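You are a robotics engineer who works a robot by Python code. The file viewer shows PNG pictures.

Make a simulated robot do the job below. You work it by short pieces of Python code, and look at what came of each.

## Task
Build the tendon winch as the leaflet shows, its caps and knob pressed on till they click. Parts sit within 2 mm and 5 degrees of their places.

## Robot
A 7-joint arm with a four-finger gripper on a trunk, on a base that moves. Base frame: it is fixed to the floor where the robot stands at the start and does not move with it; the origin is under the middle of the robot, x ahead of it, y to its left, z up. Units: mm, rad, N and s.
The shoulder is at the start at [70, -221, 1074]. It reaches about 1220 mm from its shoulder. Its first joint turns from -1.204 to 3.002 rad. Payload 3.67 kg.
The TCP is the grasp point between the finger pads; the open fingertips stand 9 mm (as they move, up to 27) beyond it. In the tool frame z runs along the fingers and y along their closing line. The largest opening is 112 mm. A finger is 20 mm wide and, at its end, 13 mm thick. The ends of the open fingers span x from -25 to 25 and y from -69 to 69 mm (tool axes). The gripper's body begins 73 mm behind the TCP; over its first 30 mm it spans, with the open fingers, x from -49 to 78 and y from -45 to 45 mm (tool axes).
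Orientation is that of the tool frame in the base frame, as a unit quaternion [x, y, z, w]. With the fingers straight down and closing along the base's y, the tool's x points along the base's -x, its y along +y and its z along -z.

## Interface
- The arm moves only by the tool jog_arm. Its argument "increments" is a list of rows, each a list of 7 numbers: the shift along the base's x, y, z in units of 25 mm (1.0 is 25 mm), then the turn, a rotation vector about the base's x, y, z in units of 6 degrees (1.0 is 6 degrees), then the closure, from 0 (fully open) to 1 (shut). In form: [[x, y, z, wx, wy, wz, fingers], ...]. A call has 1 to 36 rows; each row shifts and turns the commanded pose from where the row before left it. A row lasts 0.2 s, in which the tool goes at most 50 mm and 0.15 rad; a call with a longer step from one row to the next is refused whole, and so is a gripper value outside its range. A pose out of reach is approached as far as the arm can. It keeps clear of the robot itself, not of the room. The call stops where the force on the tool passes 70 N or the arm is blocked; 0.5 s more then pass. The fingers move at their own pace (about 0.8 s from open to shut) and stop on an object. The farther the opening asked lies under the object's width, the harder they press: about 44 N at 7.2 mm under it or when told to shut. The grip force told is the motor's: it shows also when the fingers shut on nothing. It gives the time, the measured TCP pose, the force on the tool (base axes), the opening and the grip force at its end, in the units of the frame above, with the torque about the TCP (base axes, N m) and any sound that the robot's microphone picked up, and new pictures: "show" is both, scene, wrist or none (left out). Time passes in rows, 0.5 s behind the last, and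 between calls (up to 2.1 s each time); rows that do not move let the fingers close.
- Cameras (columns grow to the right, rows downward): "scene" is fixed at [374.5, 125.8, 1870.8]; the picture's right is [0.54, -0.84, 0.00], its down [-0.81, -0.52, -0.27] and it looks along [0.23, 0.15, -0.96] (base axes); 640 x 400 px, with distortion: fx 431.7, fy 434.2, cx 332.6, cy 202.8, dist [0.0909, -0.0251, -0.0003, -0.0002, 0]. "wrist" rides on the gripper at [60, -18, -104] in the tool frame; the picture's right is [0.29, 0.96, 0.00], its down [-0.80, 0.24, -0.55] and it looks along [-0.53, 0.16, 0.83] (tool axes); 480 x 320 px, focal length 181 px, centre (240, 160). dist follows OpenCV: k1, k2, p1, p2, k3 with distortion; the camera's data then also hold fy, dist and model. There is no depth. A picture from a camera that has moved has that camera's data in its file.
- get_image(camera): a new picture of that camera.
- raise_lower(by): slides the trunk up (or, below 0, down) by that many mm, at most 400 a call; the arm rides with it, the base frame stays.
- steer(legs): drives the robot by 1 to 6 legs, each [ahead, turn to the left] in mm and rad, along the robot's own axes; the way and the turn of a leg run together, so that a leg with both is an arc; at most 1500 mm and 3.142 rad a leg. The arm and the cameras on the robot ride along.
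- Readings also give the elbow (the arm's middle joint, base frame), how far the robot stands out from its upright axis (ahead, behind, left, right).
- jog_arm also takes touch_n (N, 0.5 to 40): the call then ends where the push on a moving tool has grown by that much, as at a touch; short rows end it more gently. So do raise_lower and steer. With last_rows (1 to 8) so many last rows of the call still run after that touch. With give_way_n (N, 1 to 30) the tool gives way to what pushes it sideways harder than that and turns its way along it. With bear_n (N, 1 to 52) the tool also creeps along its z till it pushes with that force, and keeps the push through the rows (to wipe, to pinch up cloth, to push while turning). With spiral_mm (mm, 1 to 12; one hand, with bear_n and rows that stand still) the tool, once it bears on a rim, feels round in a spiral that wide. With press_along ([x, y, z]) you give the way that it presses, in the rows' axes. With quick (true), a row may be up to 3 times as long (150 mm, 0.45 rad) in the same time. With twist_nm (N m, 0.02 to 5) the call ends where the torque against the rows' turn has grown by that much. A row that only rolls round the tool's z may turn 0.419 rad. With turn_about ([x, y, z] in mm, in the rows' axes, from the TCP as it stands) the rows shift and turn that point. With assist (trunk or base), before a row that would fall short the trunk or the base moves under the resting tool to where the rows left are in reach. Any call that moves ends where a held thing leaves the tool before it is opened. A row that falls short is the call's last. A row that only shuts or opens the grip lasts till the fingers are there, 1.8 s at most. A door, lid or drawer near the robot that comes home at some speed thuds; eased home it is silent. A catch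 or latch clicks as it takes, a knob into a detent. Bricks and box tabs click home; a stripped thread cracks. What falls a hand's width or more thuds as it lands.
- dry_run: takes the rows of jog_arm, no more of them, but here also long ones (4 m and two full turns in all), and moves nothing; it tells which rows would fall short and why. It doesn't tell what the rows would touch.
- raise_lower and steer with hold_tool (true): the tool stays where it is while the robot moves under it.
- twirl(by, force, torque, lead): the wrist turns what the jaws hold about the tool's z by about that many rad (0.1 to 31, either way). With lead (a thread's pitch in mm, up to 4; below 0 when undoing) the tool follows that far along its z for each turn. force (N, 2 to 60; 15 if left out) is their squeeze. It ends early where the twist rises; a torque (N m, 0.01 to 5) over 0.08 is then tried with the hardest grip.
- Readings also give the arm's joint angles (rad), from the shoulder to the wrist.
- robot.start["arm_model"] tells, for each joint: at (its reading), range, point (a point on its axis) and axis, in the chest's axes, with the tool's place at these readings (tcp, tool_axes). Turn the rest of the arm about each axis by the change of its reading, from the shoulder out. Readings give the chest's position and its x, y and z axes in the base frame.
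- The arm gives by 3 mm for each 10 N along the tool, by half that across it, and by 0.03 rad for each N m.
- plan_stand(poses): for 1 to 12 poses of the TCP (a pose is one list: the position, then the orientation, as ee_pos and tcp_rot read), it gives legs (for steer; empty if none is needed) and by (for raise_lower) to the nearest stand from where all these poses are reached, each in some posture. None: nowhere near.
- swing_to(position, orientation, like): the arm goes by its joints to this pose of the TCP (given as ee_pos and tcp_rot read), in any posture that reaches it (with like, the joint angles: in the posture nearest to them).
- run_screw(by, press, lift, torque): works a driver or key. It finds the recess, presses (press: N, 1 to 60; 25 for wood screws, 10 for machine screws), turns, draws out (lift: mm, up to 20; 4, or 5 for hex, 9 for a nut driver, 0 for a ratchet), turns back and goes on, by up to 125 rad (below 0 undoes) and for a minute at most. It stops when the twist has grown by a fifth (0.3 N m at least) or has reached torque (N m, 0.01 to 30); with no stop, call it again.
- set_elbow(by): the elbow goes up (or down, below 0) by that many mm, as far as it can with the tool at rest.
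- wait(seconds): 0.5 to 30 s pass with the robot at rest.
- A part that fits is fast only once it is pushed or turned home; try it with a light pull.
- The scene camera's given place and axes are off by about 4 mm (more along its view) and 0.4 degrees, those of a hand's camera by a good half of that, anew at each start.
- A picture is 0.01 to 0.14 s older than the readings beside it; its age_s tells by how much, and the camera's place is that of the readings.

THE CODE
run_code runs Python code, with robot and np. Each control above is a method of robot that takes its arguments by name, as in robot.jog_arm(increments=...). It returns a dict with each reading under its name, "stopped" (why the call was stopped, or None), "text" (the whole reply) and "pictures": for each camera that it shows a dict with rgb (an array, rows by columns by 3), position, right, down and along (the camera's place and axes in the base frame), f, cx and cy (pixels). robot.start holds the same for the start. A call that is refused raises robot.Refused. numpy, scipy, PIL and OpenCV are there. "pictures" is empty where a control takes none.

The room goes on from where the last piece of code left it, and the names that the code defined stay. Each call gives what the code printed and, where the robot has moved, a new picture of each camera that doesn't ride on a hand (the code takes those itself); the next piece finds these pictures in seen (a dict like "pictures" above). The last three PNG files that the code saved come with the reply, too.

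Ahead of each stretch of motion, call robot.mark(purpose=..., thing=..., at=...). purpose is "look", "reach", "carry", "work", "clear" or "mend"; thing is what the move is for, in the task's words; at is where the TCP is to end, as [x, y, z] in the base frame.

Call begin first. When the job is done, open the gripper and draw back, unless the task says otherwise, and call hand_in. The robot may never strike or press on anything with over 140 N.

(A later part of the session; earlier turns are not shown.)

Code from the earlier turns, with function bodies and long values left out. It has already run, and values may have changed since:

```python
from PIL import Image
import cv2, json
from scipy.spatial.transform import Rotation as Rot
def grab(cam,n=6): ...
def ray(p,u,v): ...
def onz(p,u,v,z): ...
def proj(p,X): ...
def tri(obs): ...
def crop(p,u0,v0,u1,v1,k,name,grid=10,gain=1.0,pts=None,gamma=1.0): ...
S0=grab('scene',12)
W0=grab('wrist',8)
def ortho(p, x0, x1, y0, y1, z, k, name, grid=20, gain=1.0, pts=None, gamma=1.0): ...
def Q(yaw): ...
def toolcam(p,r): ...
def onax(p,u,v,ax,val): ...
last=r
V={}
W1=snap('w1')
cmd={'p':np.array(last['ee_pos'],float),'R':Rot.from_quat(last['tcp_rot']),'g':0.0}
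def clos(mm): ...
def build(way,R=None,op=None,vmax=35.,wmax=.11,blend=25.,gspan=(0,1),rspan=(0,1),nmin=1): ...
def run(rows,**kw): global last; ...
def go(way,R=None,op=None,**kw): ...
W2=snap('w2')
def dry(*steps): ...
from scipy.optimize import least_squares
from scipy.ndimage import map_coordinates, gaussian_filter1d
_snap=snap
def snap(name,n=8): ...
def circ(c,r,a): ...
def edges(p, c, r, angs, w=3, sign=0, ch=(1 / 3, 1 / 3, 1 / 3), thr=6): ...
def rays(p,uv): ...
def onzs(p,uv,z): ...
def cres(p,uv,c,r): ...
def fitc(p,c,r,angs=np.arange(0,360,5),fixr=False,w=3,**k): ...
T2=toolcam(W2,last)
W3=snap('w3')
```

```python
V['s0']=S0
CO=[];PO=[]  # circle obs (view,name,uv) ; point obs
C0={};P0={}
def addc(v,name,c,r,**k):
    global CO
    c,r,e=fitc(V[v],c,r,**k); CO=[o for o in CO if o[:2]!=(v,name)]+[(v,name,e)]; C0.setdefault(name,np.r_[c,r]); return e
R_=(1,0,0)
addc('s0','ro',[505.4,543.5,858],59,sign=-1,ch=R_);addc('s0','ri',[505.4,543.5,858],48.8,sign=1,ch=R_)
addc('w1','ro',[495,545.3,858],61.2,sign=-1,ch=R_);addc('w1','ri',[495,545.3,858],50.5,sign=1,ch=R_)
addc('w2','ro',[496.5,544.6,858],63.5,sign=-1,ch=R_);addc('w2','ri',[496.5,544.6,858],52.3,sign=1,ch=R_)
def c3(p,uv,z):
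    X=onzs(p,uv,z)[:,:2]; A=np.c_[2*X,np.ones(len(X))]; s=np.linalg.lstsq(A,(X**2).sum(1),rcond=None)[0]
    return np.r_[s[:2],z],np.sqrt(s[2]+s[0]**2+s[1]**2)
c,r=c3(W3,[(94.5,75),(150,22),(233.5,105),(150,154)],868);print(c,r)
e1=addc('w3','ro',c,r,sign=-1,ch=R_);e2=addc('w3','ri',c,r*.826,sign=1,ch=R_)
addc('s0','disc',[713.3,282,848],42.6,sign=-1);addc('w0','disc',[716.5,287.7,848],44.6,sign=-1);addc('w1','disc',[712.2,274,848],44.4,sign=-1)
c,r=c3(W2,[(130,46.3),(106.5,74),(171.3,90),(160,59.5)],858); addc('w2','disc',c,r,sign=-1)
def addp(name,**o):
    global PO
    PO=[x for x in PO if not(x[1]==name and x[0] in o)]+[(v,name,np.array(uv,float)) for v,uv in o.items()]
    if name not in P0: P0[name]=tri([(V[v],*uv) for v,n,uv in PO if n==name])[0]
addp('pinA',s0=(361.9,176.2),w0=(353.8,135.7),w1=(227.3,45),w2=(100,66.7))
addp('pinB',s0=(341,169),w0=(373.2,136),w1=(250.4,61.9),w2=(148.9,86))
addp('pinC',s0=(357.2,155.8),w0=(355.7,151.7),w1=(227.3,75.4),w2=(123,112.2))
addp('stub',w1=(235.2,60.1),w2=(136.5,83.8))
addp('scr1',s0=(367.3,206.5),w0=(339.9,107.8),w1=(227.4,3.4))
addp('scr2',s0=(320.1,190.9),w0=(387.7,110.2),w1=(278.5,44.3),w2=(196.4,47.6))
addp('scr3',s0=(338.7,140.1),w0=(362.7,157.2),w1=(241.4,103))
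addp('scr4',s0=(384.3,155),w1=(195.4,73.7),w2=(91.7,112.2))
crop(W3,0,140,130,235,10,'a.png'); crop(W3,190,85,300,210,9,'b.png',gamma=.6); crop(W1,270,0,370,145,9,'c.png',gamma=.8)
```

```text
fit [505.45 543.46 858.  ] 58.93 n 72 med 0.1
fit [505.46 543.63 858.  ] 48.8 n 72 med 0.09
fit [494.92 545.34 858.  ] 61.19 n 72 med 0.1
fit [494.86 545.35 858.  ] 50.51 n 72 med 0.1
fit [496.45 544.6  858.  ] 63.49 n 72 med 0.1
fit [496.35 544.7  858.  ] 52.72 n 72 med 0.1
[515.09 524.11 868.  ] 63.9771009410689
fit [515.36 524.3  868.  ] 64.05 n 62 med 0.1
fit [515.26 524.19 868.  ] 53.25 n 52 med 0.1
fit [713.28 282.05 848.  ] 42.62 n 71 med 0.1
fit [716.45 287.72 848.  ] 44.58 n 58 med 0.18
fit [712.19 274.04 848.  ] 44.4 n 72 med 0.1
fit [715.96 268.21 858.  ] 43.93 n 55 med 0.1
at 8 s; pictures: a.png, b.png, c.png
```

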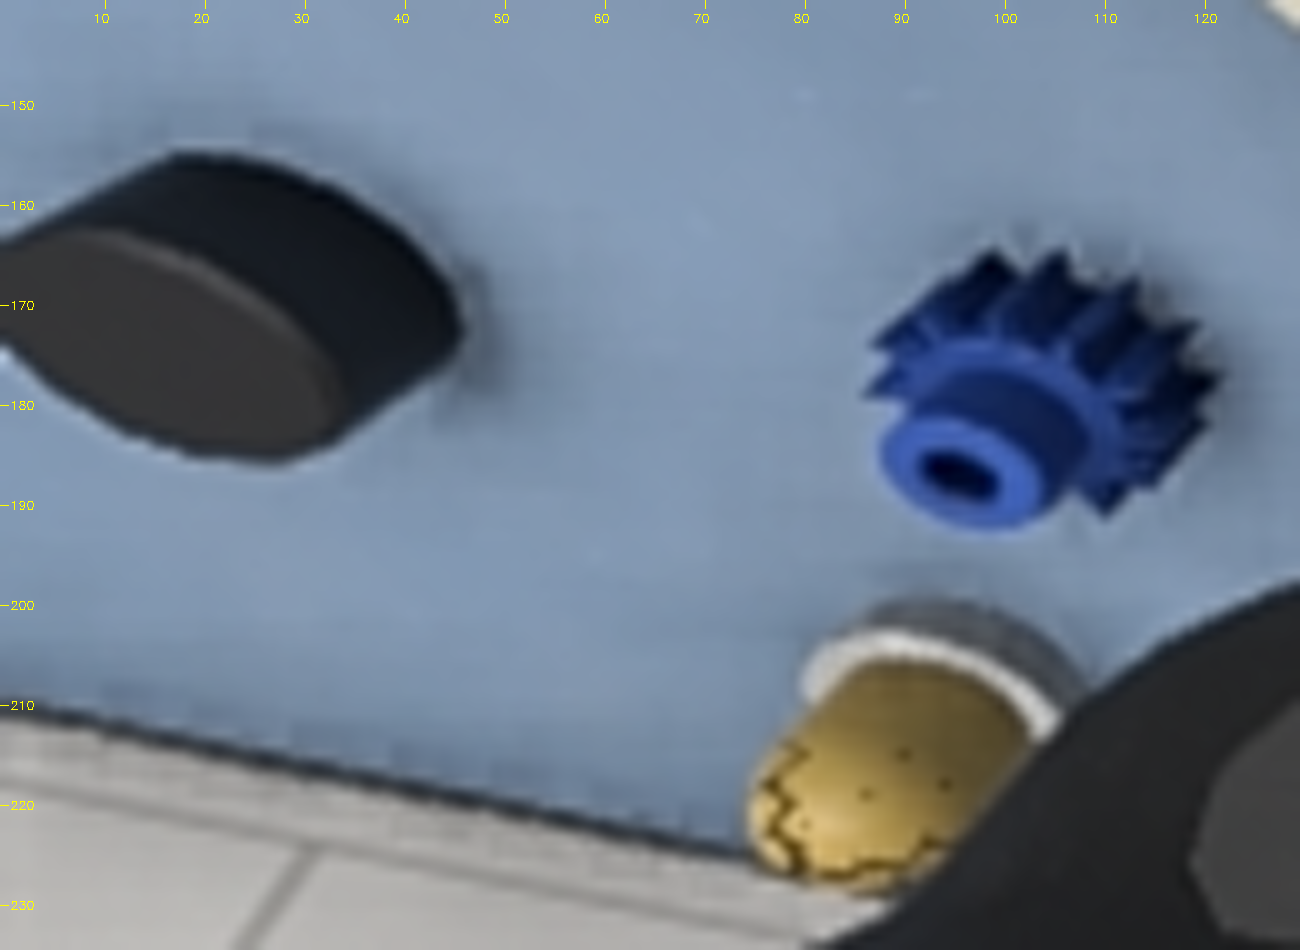

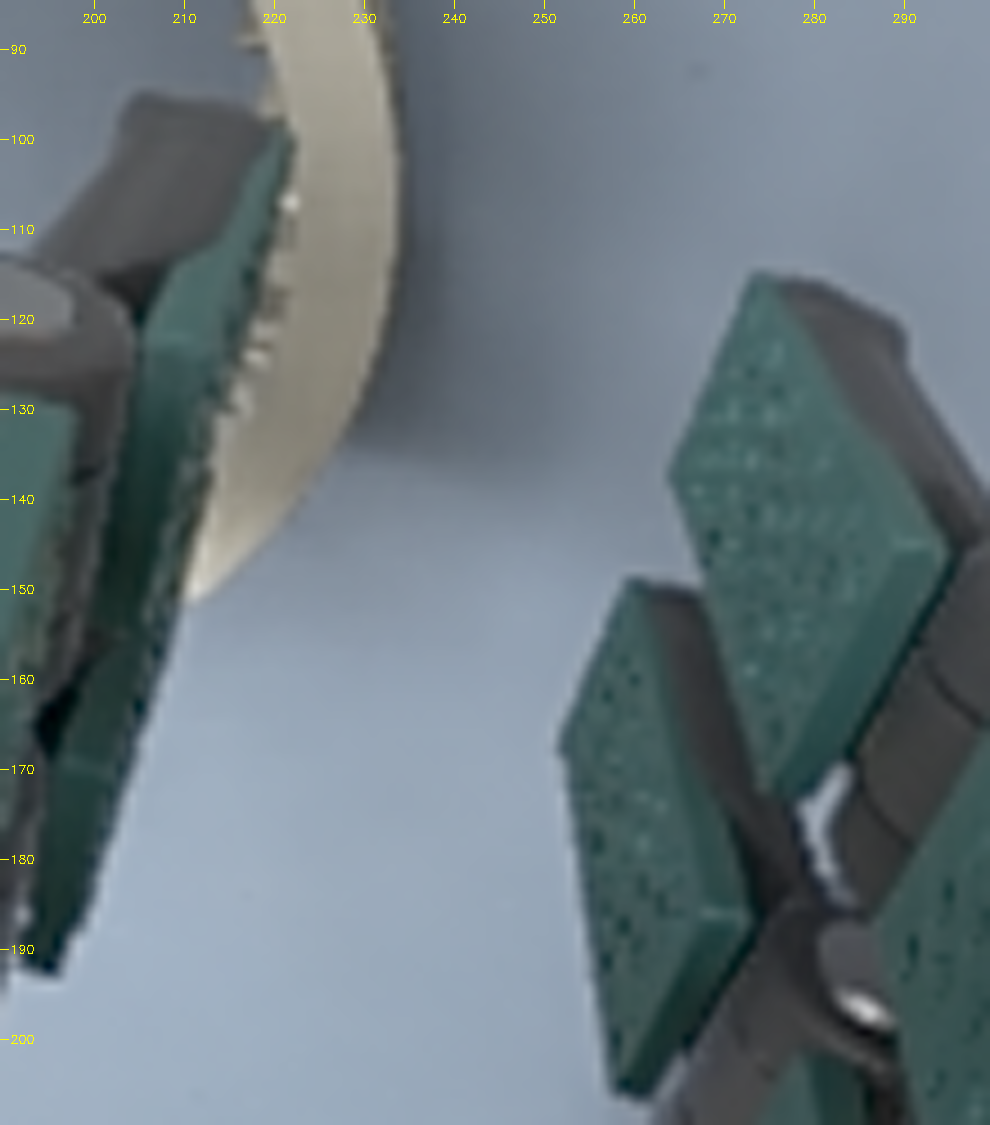

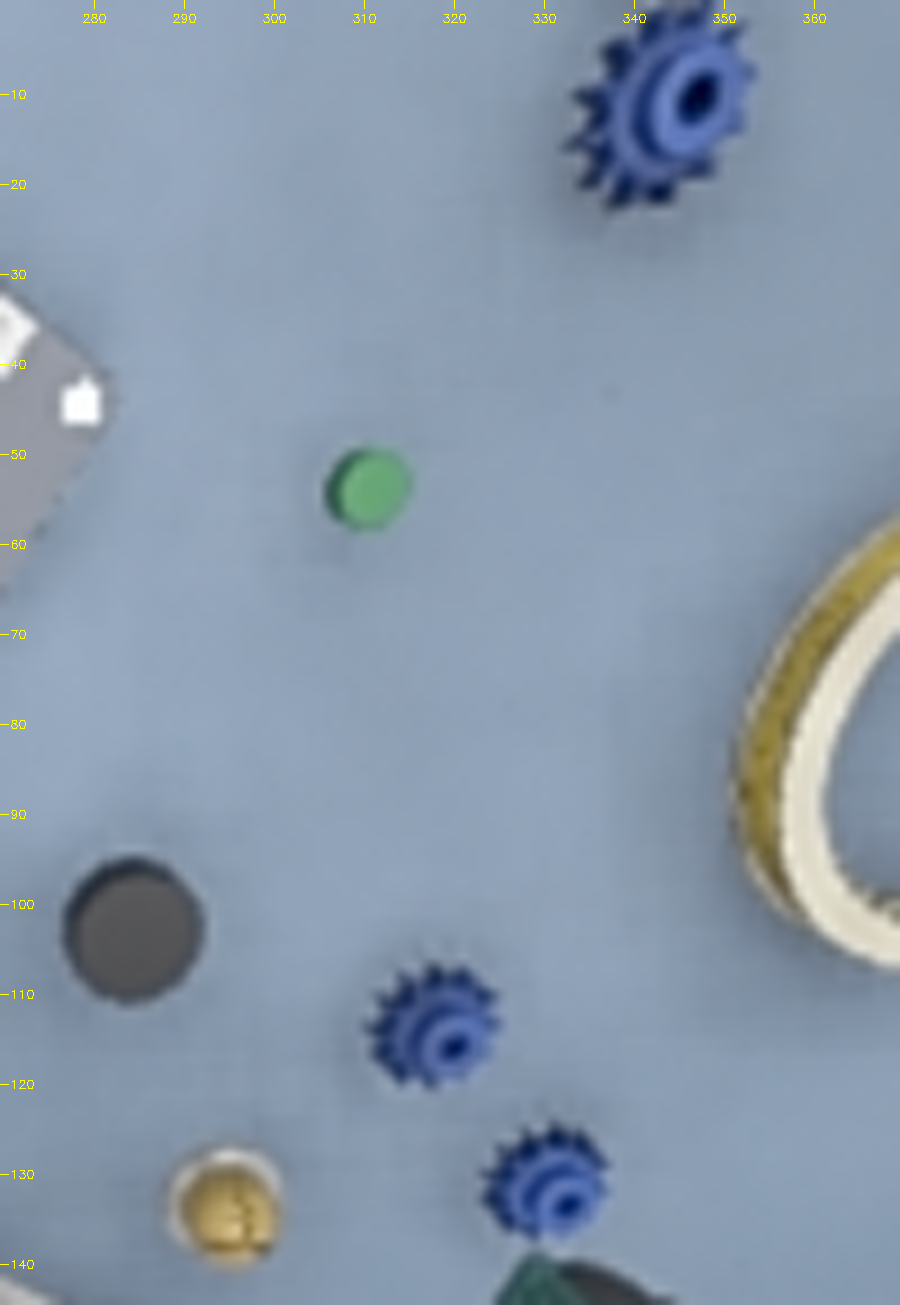

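```python
addp('pl1',s0=(277.1,221),w0=(450.6,64),w1=(347,10.1))
addp('pl2',s0=(261.2,144.3),w0=(444,138.3),w1=(320,115.8),w3=(95.4,186.9))
addp('pl3',s0=(239.9,130.8),w0=(462.4,144.3),w1=(332.6,133.3))
addp('cap3',s0=(290.8,190.5),w0=(420.6,102.5),w1=(311,53.8),w2=(253.7,53))
addp('knob',s0=(298.7,148),w1=(284.7,103.6),w3=(16.0,174.3))
FREE={'s0':(6,.008),'w0':(4,.006)}
SIG=[.4,.0015]
def corr(p,d,df=0):
    # d: shift and turn in camera axes
    M=np.stack([p['right'],p['down'],p['along']],1); U,_,Vt=np.linalg.svd(M); M=U@Vt
    q=dict(p); q['position']=p['position']+M@d[:3]; M=M@Rot.from_rotvec(d[3:6]*.01).as_matrix()
    q['right'],q['down'],q['along']=M.T; q['f']=p['f']*(1+df*.01)
    if 'fy' in p: q['fy']=p['fy']*(1+df*.01)
    return q
CAL=np.zeros(7);DV={}
def cam(v):
    p=V[v]
    if v[0]!='s': p=corr(p,CAL[:6],CAL[6])
    return corr(p,DV.get(v,np.zeros(6)))
EXTRA=lambda:[]
def BA(show=True):
    global CAL
    vs=sorted({o[0] for o in CO+PO}); cs=sorted({o[1] for o in CO}); ps=sorted({o[1] for o in PO})
    x0=np.r_[CAL,np.concatenate([DV.get(v,np.zeros(6)) for v in vs]),np.concatenate([C0[c] for c in cs]),np.concatenate([P0[n] for n in ps])]
    def unpack(x):
        global CAL
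        CAL=x[:7].copy();i=7
        for v in vs: DV[v]=x[i:i+6].copy();i+=6
        for c in cs: C0[c]=x[i:i+4].copy();i+=4
        for n in ps: P0[n]=x[i:i+3].copy();i+=3
    def f(x,rep=False):
        unpack(x); cm={v:cam(v) for v in vs}
        R=[CAL[:3]/2.5,CAL[3:6]/.4,CAL[6:]/.3]
        for v in vs:
            a,b=FREE.get(v,SIG); R+=[DV[v][:3]/a,DV[v][3:]*.01/b]
        for v,n,e in CO:
            z=cres(cm[v],e,C0[n][:3],C0[n][3]); R.append(z/.2*np.sqrt(8/max(8,len(e))))
            if rep and np.sqrt(np.mean(z**2))>.25: print(v,n,'rms',np.sqrt(np.mean(z**2)).round(2))
        for v,n,uv in PO:
            z=proj(cm[v],P0[n])[0]-uv; R.append(z/.3)
            if rep and np.abs(z).max()>.5: print(v,n,z)
        return np.concatenate(R+EXTRA())
    s=least_squares(f,x0,loss='soft_l1',f_scale=2,max_nfev=30); f(s.x,show)
    sd=np.sqrt(np.diag(np.linalg.pinv(s.jac.T@s.jac)))
    if show:
        print('cost',s.cost,'CAL',CAL,'sd',sd[:7])
        for v in vs: print(v,DV[v])
        for c in cs: print(c,C0[c])
        for n in ps: print(n,P0[n])
BA()
for v in ('w0','w1','w2','w3'): print(toolcam(corr(V[v],CAL[:6]),{'ee_pos':V[v]['ee'],'tcp_rot':V[v]['q']})['position'])
```

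```text
w0 disc rms 0.31
s0 pinB [0.23 0.63]
cost 47.892910394378575 CAL [ 2.11 -1.26  2.47  0.04  0.05  0.21  0.18] sd [2.46 2.36 2.57 0.22 0.17 0.21 0.25]
s0 [ 2.44 -0.6   0.22 -0.11  0.26  0.14]
w0 [-0.69  1.21 -2.03  0.3   0.26  0.13]
w1 [-0.12 -0.12  0.14  0.07 -0.02 -0.15]
w2 [ 0.2   0.32 -0.22 -0.13 -0.03  0.13]
w3 [-0.01 -0.23  0.22  0.04  0.04  0.04]
disc [709.13 274.51 867.44  42.03]
ri [505.05 528.66 882.85  47.57]
ro [505.15 528.74 882.69  57.32]
cap3 [588.71 376.53 869.74]
knob [689.84 421.   873.21]
pinA [700.13 245.9  907.94]
pinB [688.55 295.97 905.07]
pinC [738.34 281.63 905.53]
pl1 [507.33 359.2  881.61]
pl2 [646.03 501.71 880.05]
pl3 [646.76 567.25 878.6 ]
scr1 [655.43 199.81 867.22]
scr2 [626.81 316.32 867.56]
scr3 [764.32 350.36 863.64]
scr4 [791.36 232.55 867.5 ]
stub [709.32 274.14 874.89]
[  61.59  -18.59 -100.07]
[  61.62  -17.06 -100.84]
[  61.    -17.01 -100.03]
[ 60.94 -16.59 -99.86]
at 8 s; pictures: none, as the robot has not moved
```

```python
def meanC():
    Ps=[];Ms=[]
    for v,p in V.items():
        if v[0]=='s': continue
        t=toolcam(p,{'ee_pos':p['ee'],'tcp_rot':p['q']}); Ps.append(t['position']); Ms.append(np.stack([t['right'],t['down'],t['along']],1))
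    return np.mean(Ps,0),Rot.from_matrix(np.array(Ms)).mean().as_matrix()
def tcam(v):
    P,M=meanC(); p=dict(V[v]); p['position']=P; p['right'],p['down'],p['along']=M.T
    return corr(p,CAL[:6],CAL[6])
T=tcam('w3'); print(T['position'])
FO=[(111.9,(328.3,139),25,1),(111.9,(314,161.5),5,1),(111.9,(307,172.6),-5,1),(111.9,(295.6,190),-25,1),(111.9,(157,88),25,-1),(111.9,(155.8,121),5,-1),(111.9,(155.3,134),-5,-1),(111.9,(154.3,157.5),-25,-1),
(70.1,(296,123),25,1),(70.1,(285.6,145),5,1),(70.1,(280.5,156.3),-5,1),(70.1,(270.5,174),-25,1),(70.1,(197.5,93.5),25,-1),(70.1,(193.3,120),5,-1),(70.1,(190.8,133),-5,-1),
(37.2,(273.3,114.6),25,1),(37.2,(263.6,138),5,1),(37.2,(259.2,149),-5,1),(37.2,(251.6,167.5),-25,1),(37.2,(222,98.5),25,-1)]
for op,uv,x,s in FO: print(op,onax(T,*uv,1,s*op/2),onax(T,*uv,0,x))
a=ortho(cam('w3'),440,570,464,594,873,7,None,10,gamma=.7); b=ortho(cam('w2'),440,570,464,594,873,7,None,10,gamma=.7)
Image.fromarray(np.hstack([a,b])).save('a.png')
a=ortho(cam('w3'),440,570,464,594,859,7,None,10,gamma=.7,pts=circ([505.1,528.7,0],42.5,np.arange(0,360,5))); b=ortho(cam('w2'),440,570,464,594,859,7,None,10,gamma=.7,pts=np.r_[circ([505.1,528.7,0],57.3,np.arange(0,360,5)),circ([505.1,528.7,0],42.5,np.arange(0,360,5))])
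Image.fromarray(np.hstack([a,b])).save('b.png')
```

```text
[  61.29  -17.31 -100.2 ]
111.9 [24.83 55.95  8.59] [25.   55.62  8.09]
111.9 [ 5.77 55.95  8.57] [ 5.   56.97 10.08]
111.9 [-4.8  55.95  8.5 ] [-5.   56.17  8.83]
111.9 [-23.78  55.95   8.87] [-25.    57.    10.44]
111.9 [ 25.32 -55.95   9.32] [ 25.   -56.29  10.29]
111.9 [  4.31 -55.95   9.75] [  5.   -55.48   8.41]
111.9 [ -5.28 -55.95   9.89] [ -5.   -55.79   9.43]
111.9 [-24.86 -55.95  10.  ] [-25.   -56.01  10.18]
70.1 [25.54 35.05 20.18] [25.   35.85 22.01]
70.1 [ 7.66 35.05 19.23] [ 5.   37.64 25.14]
70.1 [-2.24 35.05 18.28] [-5.   37.32 23.42]
70.1 [-22.1   35.05  20.29] [-25.    36.87  24.48]
70.1 [ 25.01 -35.05  22.57] [ 25.   -35.06  22.61]
70.1 [  5.71 -35.05  23.29] [  5.   -35.28  24.88]
70.1 [ -4.03 -35.05  21.53] [ -5.   -35.31  23.33]
37.2 [25.42 18.6  24.44] [25.   19.02 25.89]
37.2 [ 6.1  18.6  24.47] [ 5.   19.32 26.97]
37.2 [-3.82 18.6  24.07] [-5.   19.25 26.31]
37.2 [-22.64  18.6   23.87] [-25.    19.61  27.37]
37.2 [ 33.22 -18.6   -1.24] [ 25.   -18.98  27.74]
at 8 s; pictures: a.png, b.png
```

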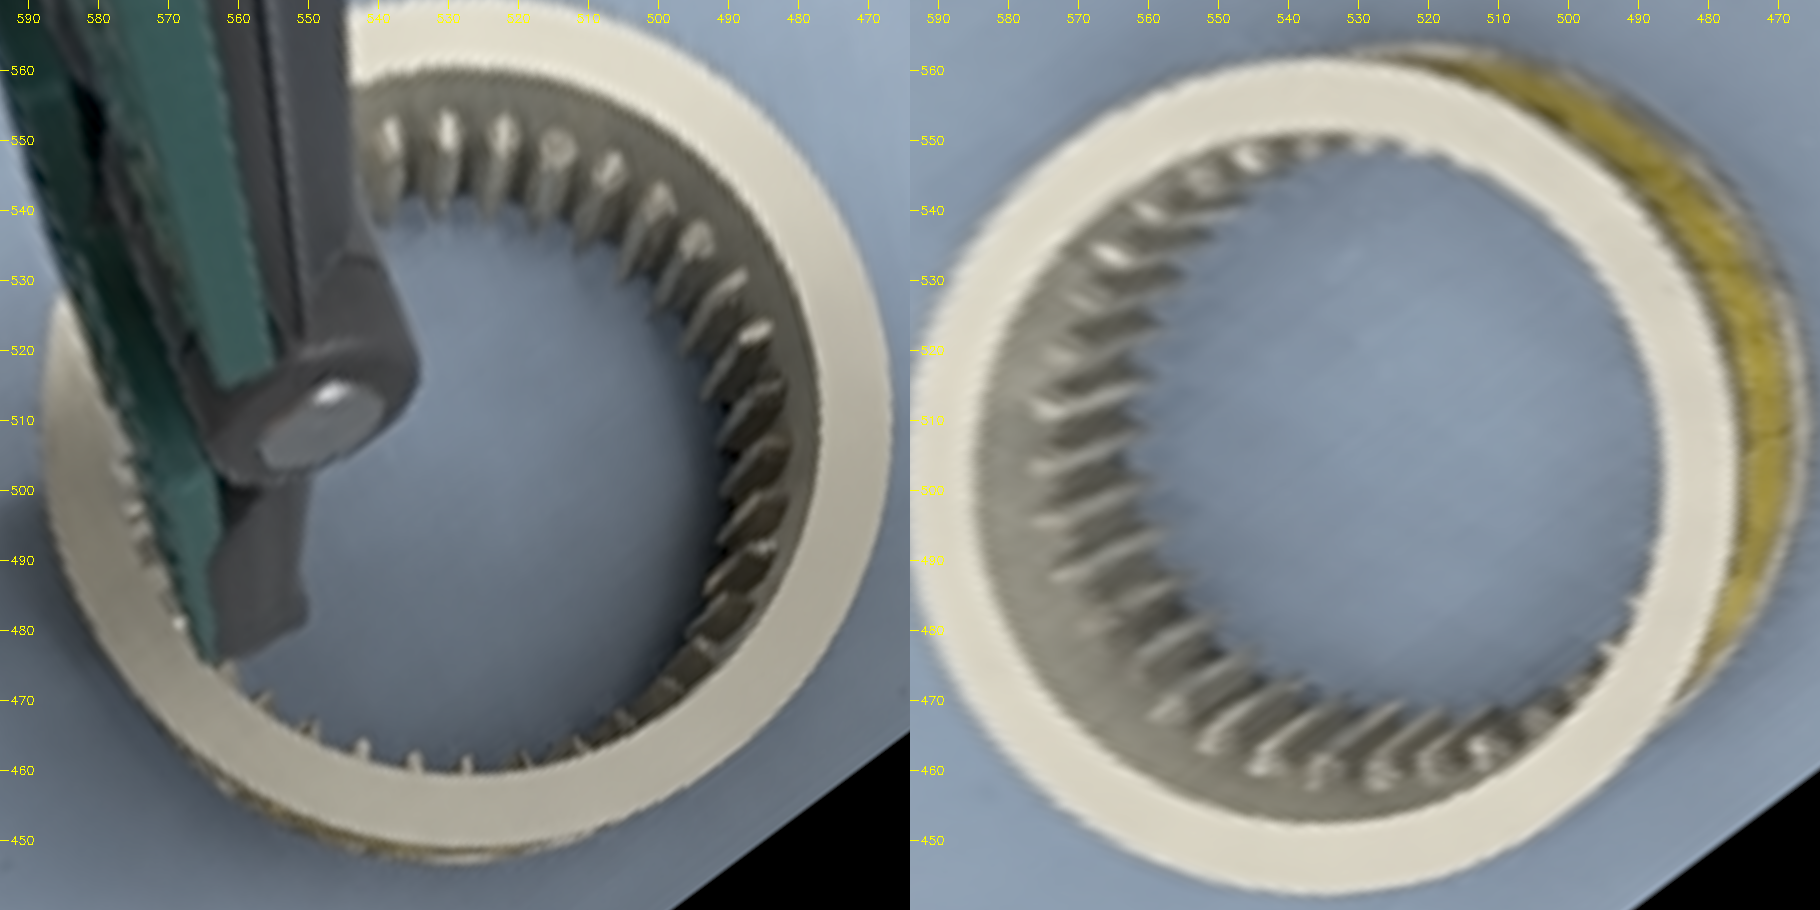

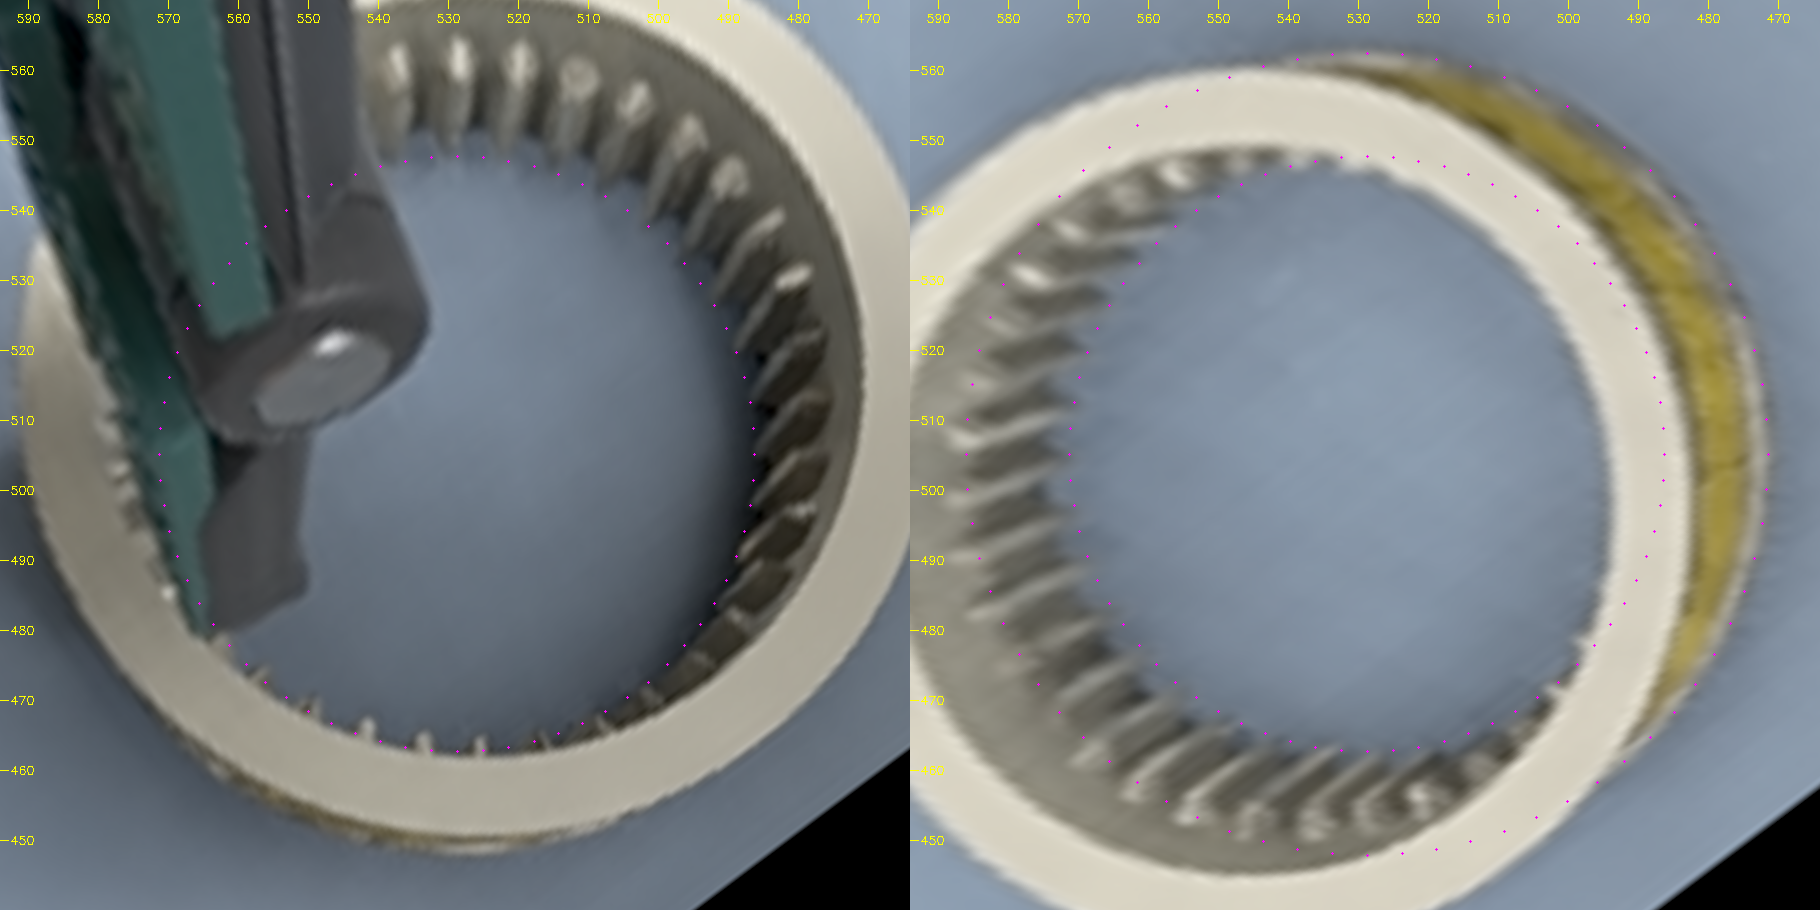

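```python
def u(a): a=np.radians(a); return np.array([np.cos(a),np.sin(a),0])
g=np.array([505.1,528.7,902.5])+48.8*u(110)
robot.mark(purpose='reach',thing='ring gear',at=list(g))
go([g+[0,0,18],g],vmax=15,blend=10)
W4=snap('w4')
def grip(op,**k): return run([[0,0,0,0,0,0,clos(op)]],**k)
c,r,e=fitc(cam('w4'),C0['ro'][:3],57.3,fixr=True,sign=-1,ch=R_,w=5)
crop(W4,0,0,480,320,3,'a.png',20,pts=e)
```

```text
t: 9.2 | ee_pos: [488.6, 574.8, 900.3] | tcp_rot: [-0.175, 0.985, 0.0, 0.001] | ft_force: [0.0, 0.5, 0.3] | moment: [-0.02, -0.03, 0.02] | opening: 37.2 | grasp_force: 0.1 | joint angles: [2.391, -0.284, 0.848, 1.655, -0.527, -0.85, 1.342] | joints allow a turn about the tool's z of: [0.0, -4.712]
   cmd [488.41 574.56 902.5 ] stopped None chest z 1073.7
w4 cam in tool [  59.71  -18.74 -103.61] [-0.5292, 0.1585, 0.8335] [0.287, 0.9579, 0.0002]
   vs cmd [  59.6  -18.7 -101.3] [-0.5304, 0.1596, 0.8325] [0.2895, 0.9571, 0.0011]
fit [505.24 528.13 882.79] 57.3 n 60 med 0.08
at 9 s; pictures: scene, a.png
```

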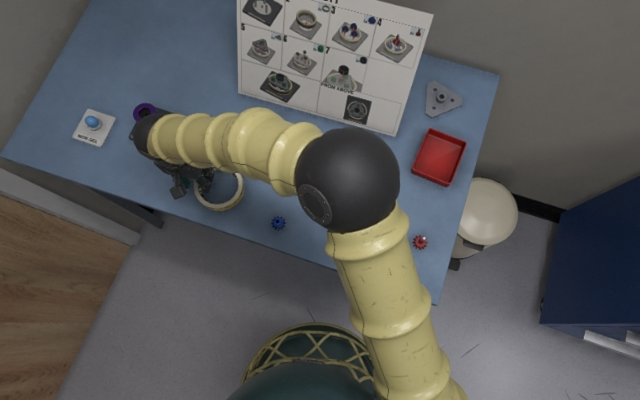

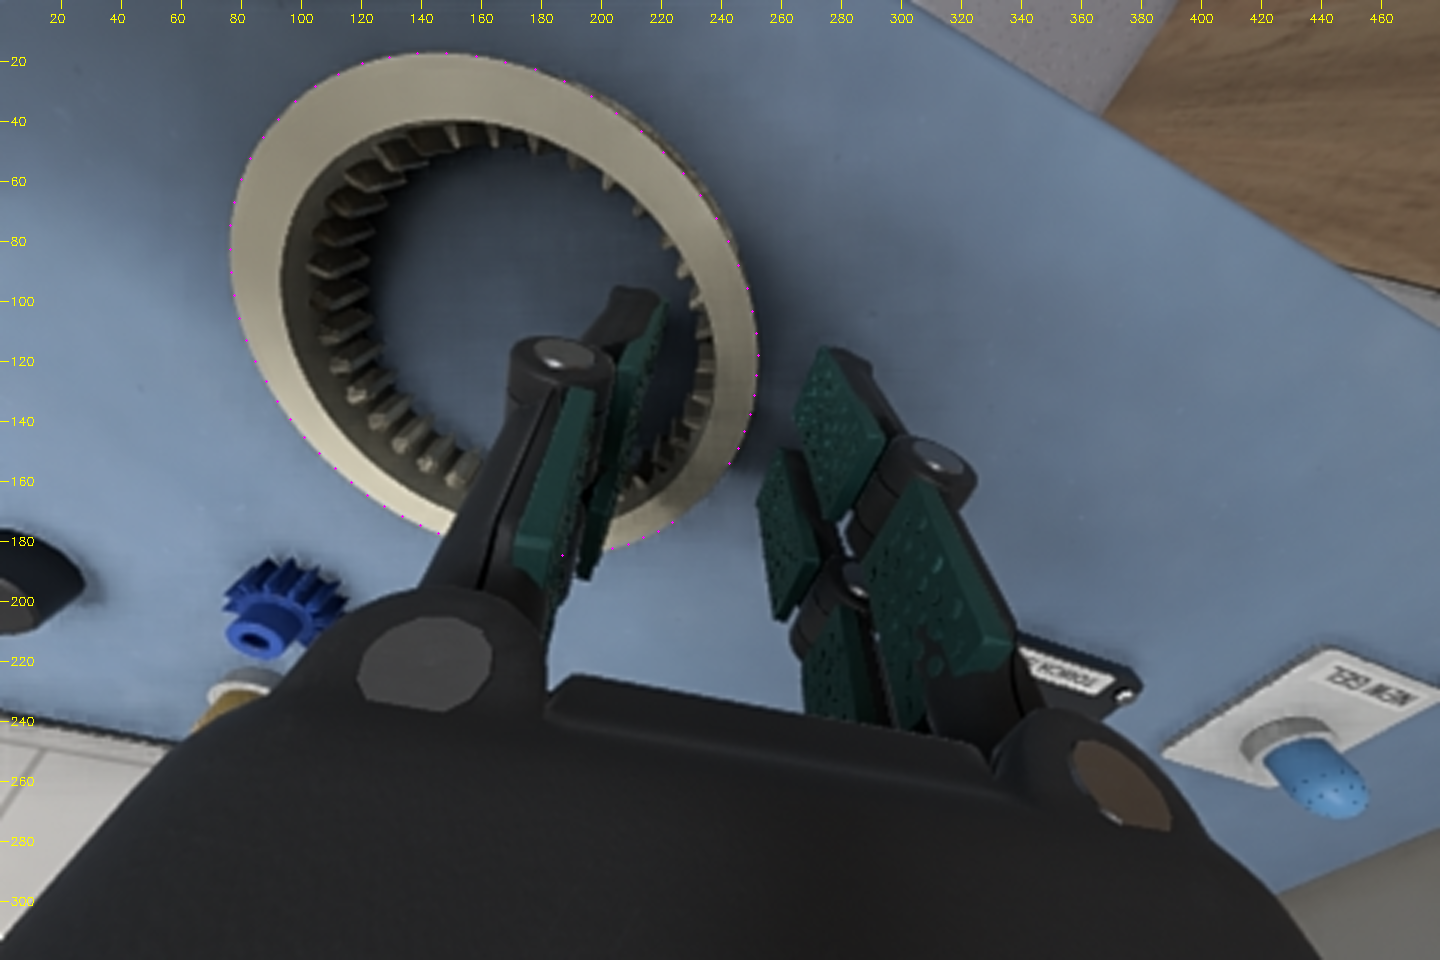

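```python
addc('w4','ro',*c3(W4,e,882.7),sign=-1,ch=R_); cc,rr=c3(W4,e,882.7); addc('w4','ri',cc,rr*.83,sign=1,ch=R_)
grip(8)
CEN=np.array([709.1,274.5,0])
t=CEN+48.8*u(73.5)+[0,0,968]
rows=build([cmd['p']+[0,0,75],t+[-30,35,8],t],Q(-16.5),blend=45,rspan=(.2,1),vmax=32)
d=robot.dry_run(increments=rows)['text']; print(d)
if 'every row' in d and 12<last['opening']<20:
    robot.mark(purpose='carry',thing='ring gear',at=list(t))
    run(rows)
W5=snap('w5'); crop(W5,0,0,480,320,3,'a.png',20)
```

```text
fit [508.15 525.89 882.7 ] 58.82 n 59 med 0.1
fit [508.15 525.84 882.7 ] 49.01 n 62 med 0.1
t: 10.4 | ee_pos: [489.0, 574.6, 903.5] | tcp_rot: [-0.175, 0.985, -0.001, -0.001] | ft_force: [0.3, 0.1, 3.8] | mean force: [-0.4, -0.47, 3.54] | moment: [0.04, 0.02, -0.01] | opening: 14.7 | grasp_force: 32.8 | joint angles: [2.391, -0.281, 0.852, 1.653, -0.524, -0.853, 1.34] | joints allow a turn about the tool's z of: [0.0, -4.712]
   cmd [488.41 574.56 902.5 ] stopped None chest z 1073.7
every row is in reach
t: 12.4 | ee_pos: [540.2, 522.0, 977.1] | tcp_rot: [-0.134, 0.991, 0.003, 0.0] | ft_force: [-0.6, 0.3, 0.5] | moment: [-0.02, -0.01, -0.01] | opening: 6.5 | grasp_force: 0.0 | joint angles: [2.484, -0.134, 0.843, 1.73, -0.508, -0.918, 1.337] | joints allow a turn about the tool's z of: [0.698, -4.712] | stopped in row 8: the held thing left the tool; the commanded pose is now the measured one
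   cmd [722.96 321.29 968.  ] stopped stopped in row 8: the held thing left the tool; the commanded pose is now the measured one chest z 1072.9
w5 cam in tool [  62.02  -17.75 -103.96] [-0.5323, 0.1574, 0.8318] [0.2871, 0.958, 0.0024]
   vs cmd [ 275.26   92.13 -112.9 ] [-0.3667, 0.4195, 0.8304] [0.75, 0.6615, -0.0031]
at 12 s; pictures: scene, a.png
```

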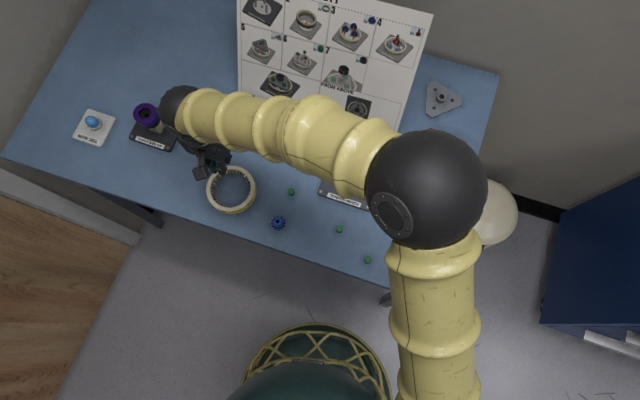

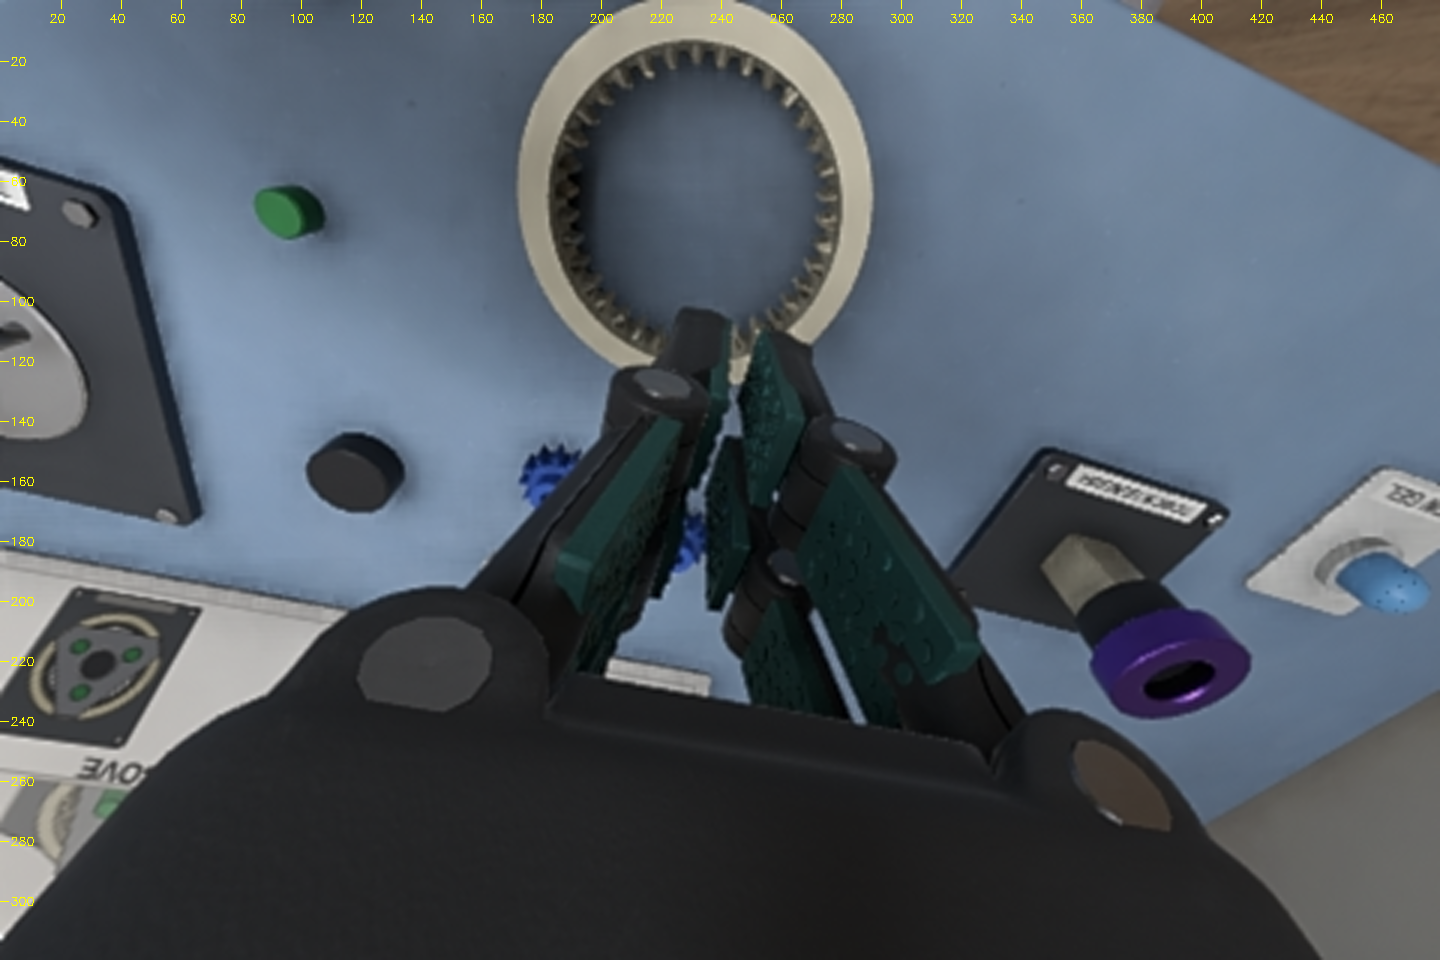

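```python
cmd['p']=np.array(last['ee_pos'],float); cmd['R']=Rot.from_quat(last['tcp_rot']); W5['cmd']=cmd['p'].copy(); W5['cmdR']=cmd['R']
c,r=c3(W5,[(172,62),(290.5,66),(205,6),(200,115),(272,110)],882.7)
addc('w5','ro2',c,r,sign=-1,ch=R_);addc('w5','ri2',c,r*.83,sign=1,ch=R_)
rc,r,e=fitc(cam('w5'),c,57.3,fixr=True,sign=-1,ch=R_,w=5)
def polar(p,c,rs,z,angs,ch=(1,0,-1)):
    g=p['rgb']@np.array(ch,float)
    return np.array([map_coordinates(g,proj(p,circ([c[0],c[1],z],r,angs)).T[::-1],order=1) for r in rs])
def phase(p,c,rs,z,angs,N,ch=(1,0,-1)):
    s=polar(p,c,rs,z,angs,ch).mean(0); s=s-gaussian_filter1d(s,360/N/(angs[1]-angs[0])*.7)
    F=np.sum(s*np.exp(1j*N*np.radians(angs)))/len(s); return round(np.degrees(np.angle(F))/N%(360/N),2),round(abs(F),2)
for N in (34,35,36,37,38): print(N,phase(cam('w5'),rc,[43,44,45],871,np.arange(60,330,.5),N))
for a in (60,150,240): print(phase(cam('w5'),rc,[43,44,45],871,np.arange(a,a+90,.5),36))
ph=phase(cam('w5'),rc,[43,44,45],871,np.arange(60,330,.5),36)[0]
ortho(cam('w5'),rc[0]-65,rc[0]+65,rc[1]-65,rc[1]+65,871,8,'a.png',10,gamma=.7,pts=circ(rc,42.5,np.arange(ph,360,10)))
crop(W5,0,40,140,185,8,'b.png'); crop(W5,190,90,310,215,9,'c.png',gamma=.6)
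```

```text
fit [515.18 497.8  882.7 ] 58.51 n 52 med 0.1
fit [515.14 497.74 882.7 ] 48.64 n 62 med 0.1
fit [513.64 499.84 883.85] 57.3 n 52 med 0.1
34 (np.float64(6.3), np.float64(0.61))
35 (np.float64(7.47), np.float64(0.72))
36 (np.float64(1.39), np.float64(2.82))
37 (np.float64(6.16), np.float64(2.65))
38 (np.float64(1.8), np.float64(0.6))
(np.float64(2.11), np.float64(3.42))
(np.float64(1.27), np.float64(4.17))
(np.float64(0.11), np.float64(1.69))
at 12 s; pictures: a.png, b.png, c.png
```

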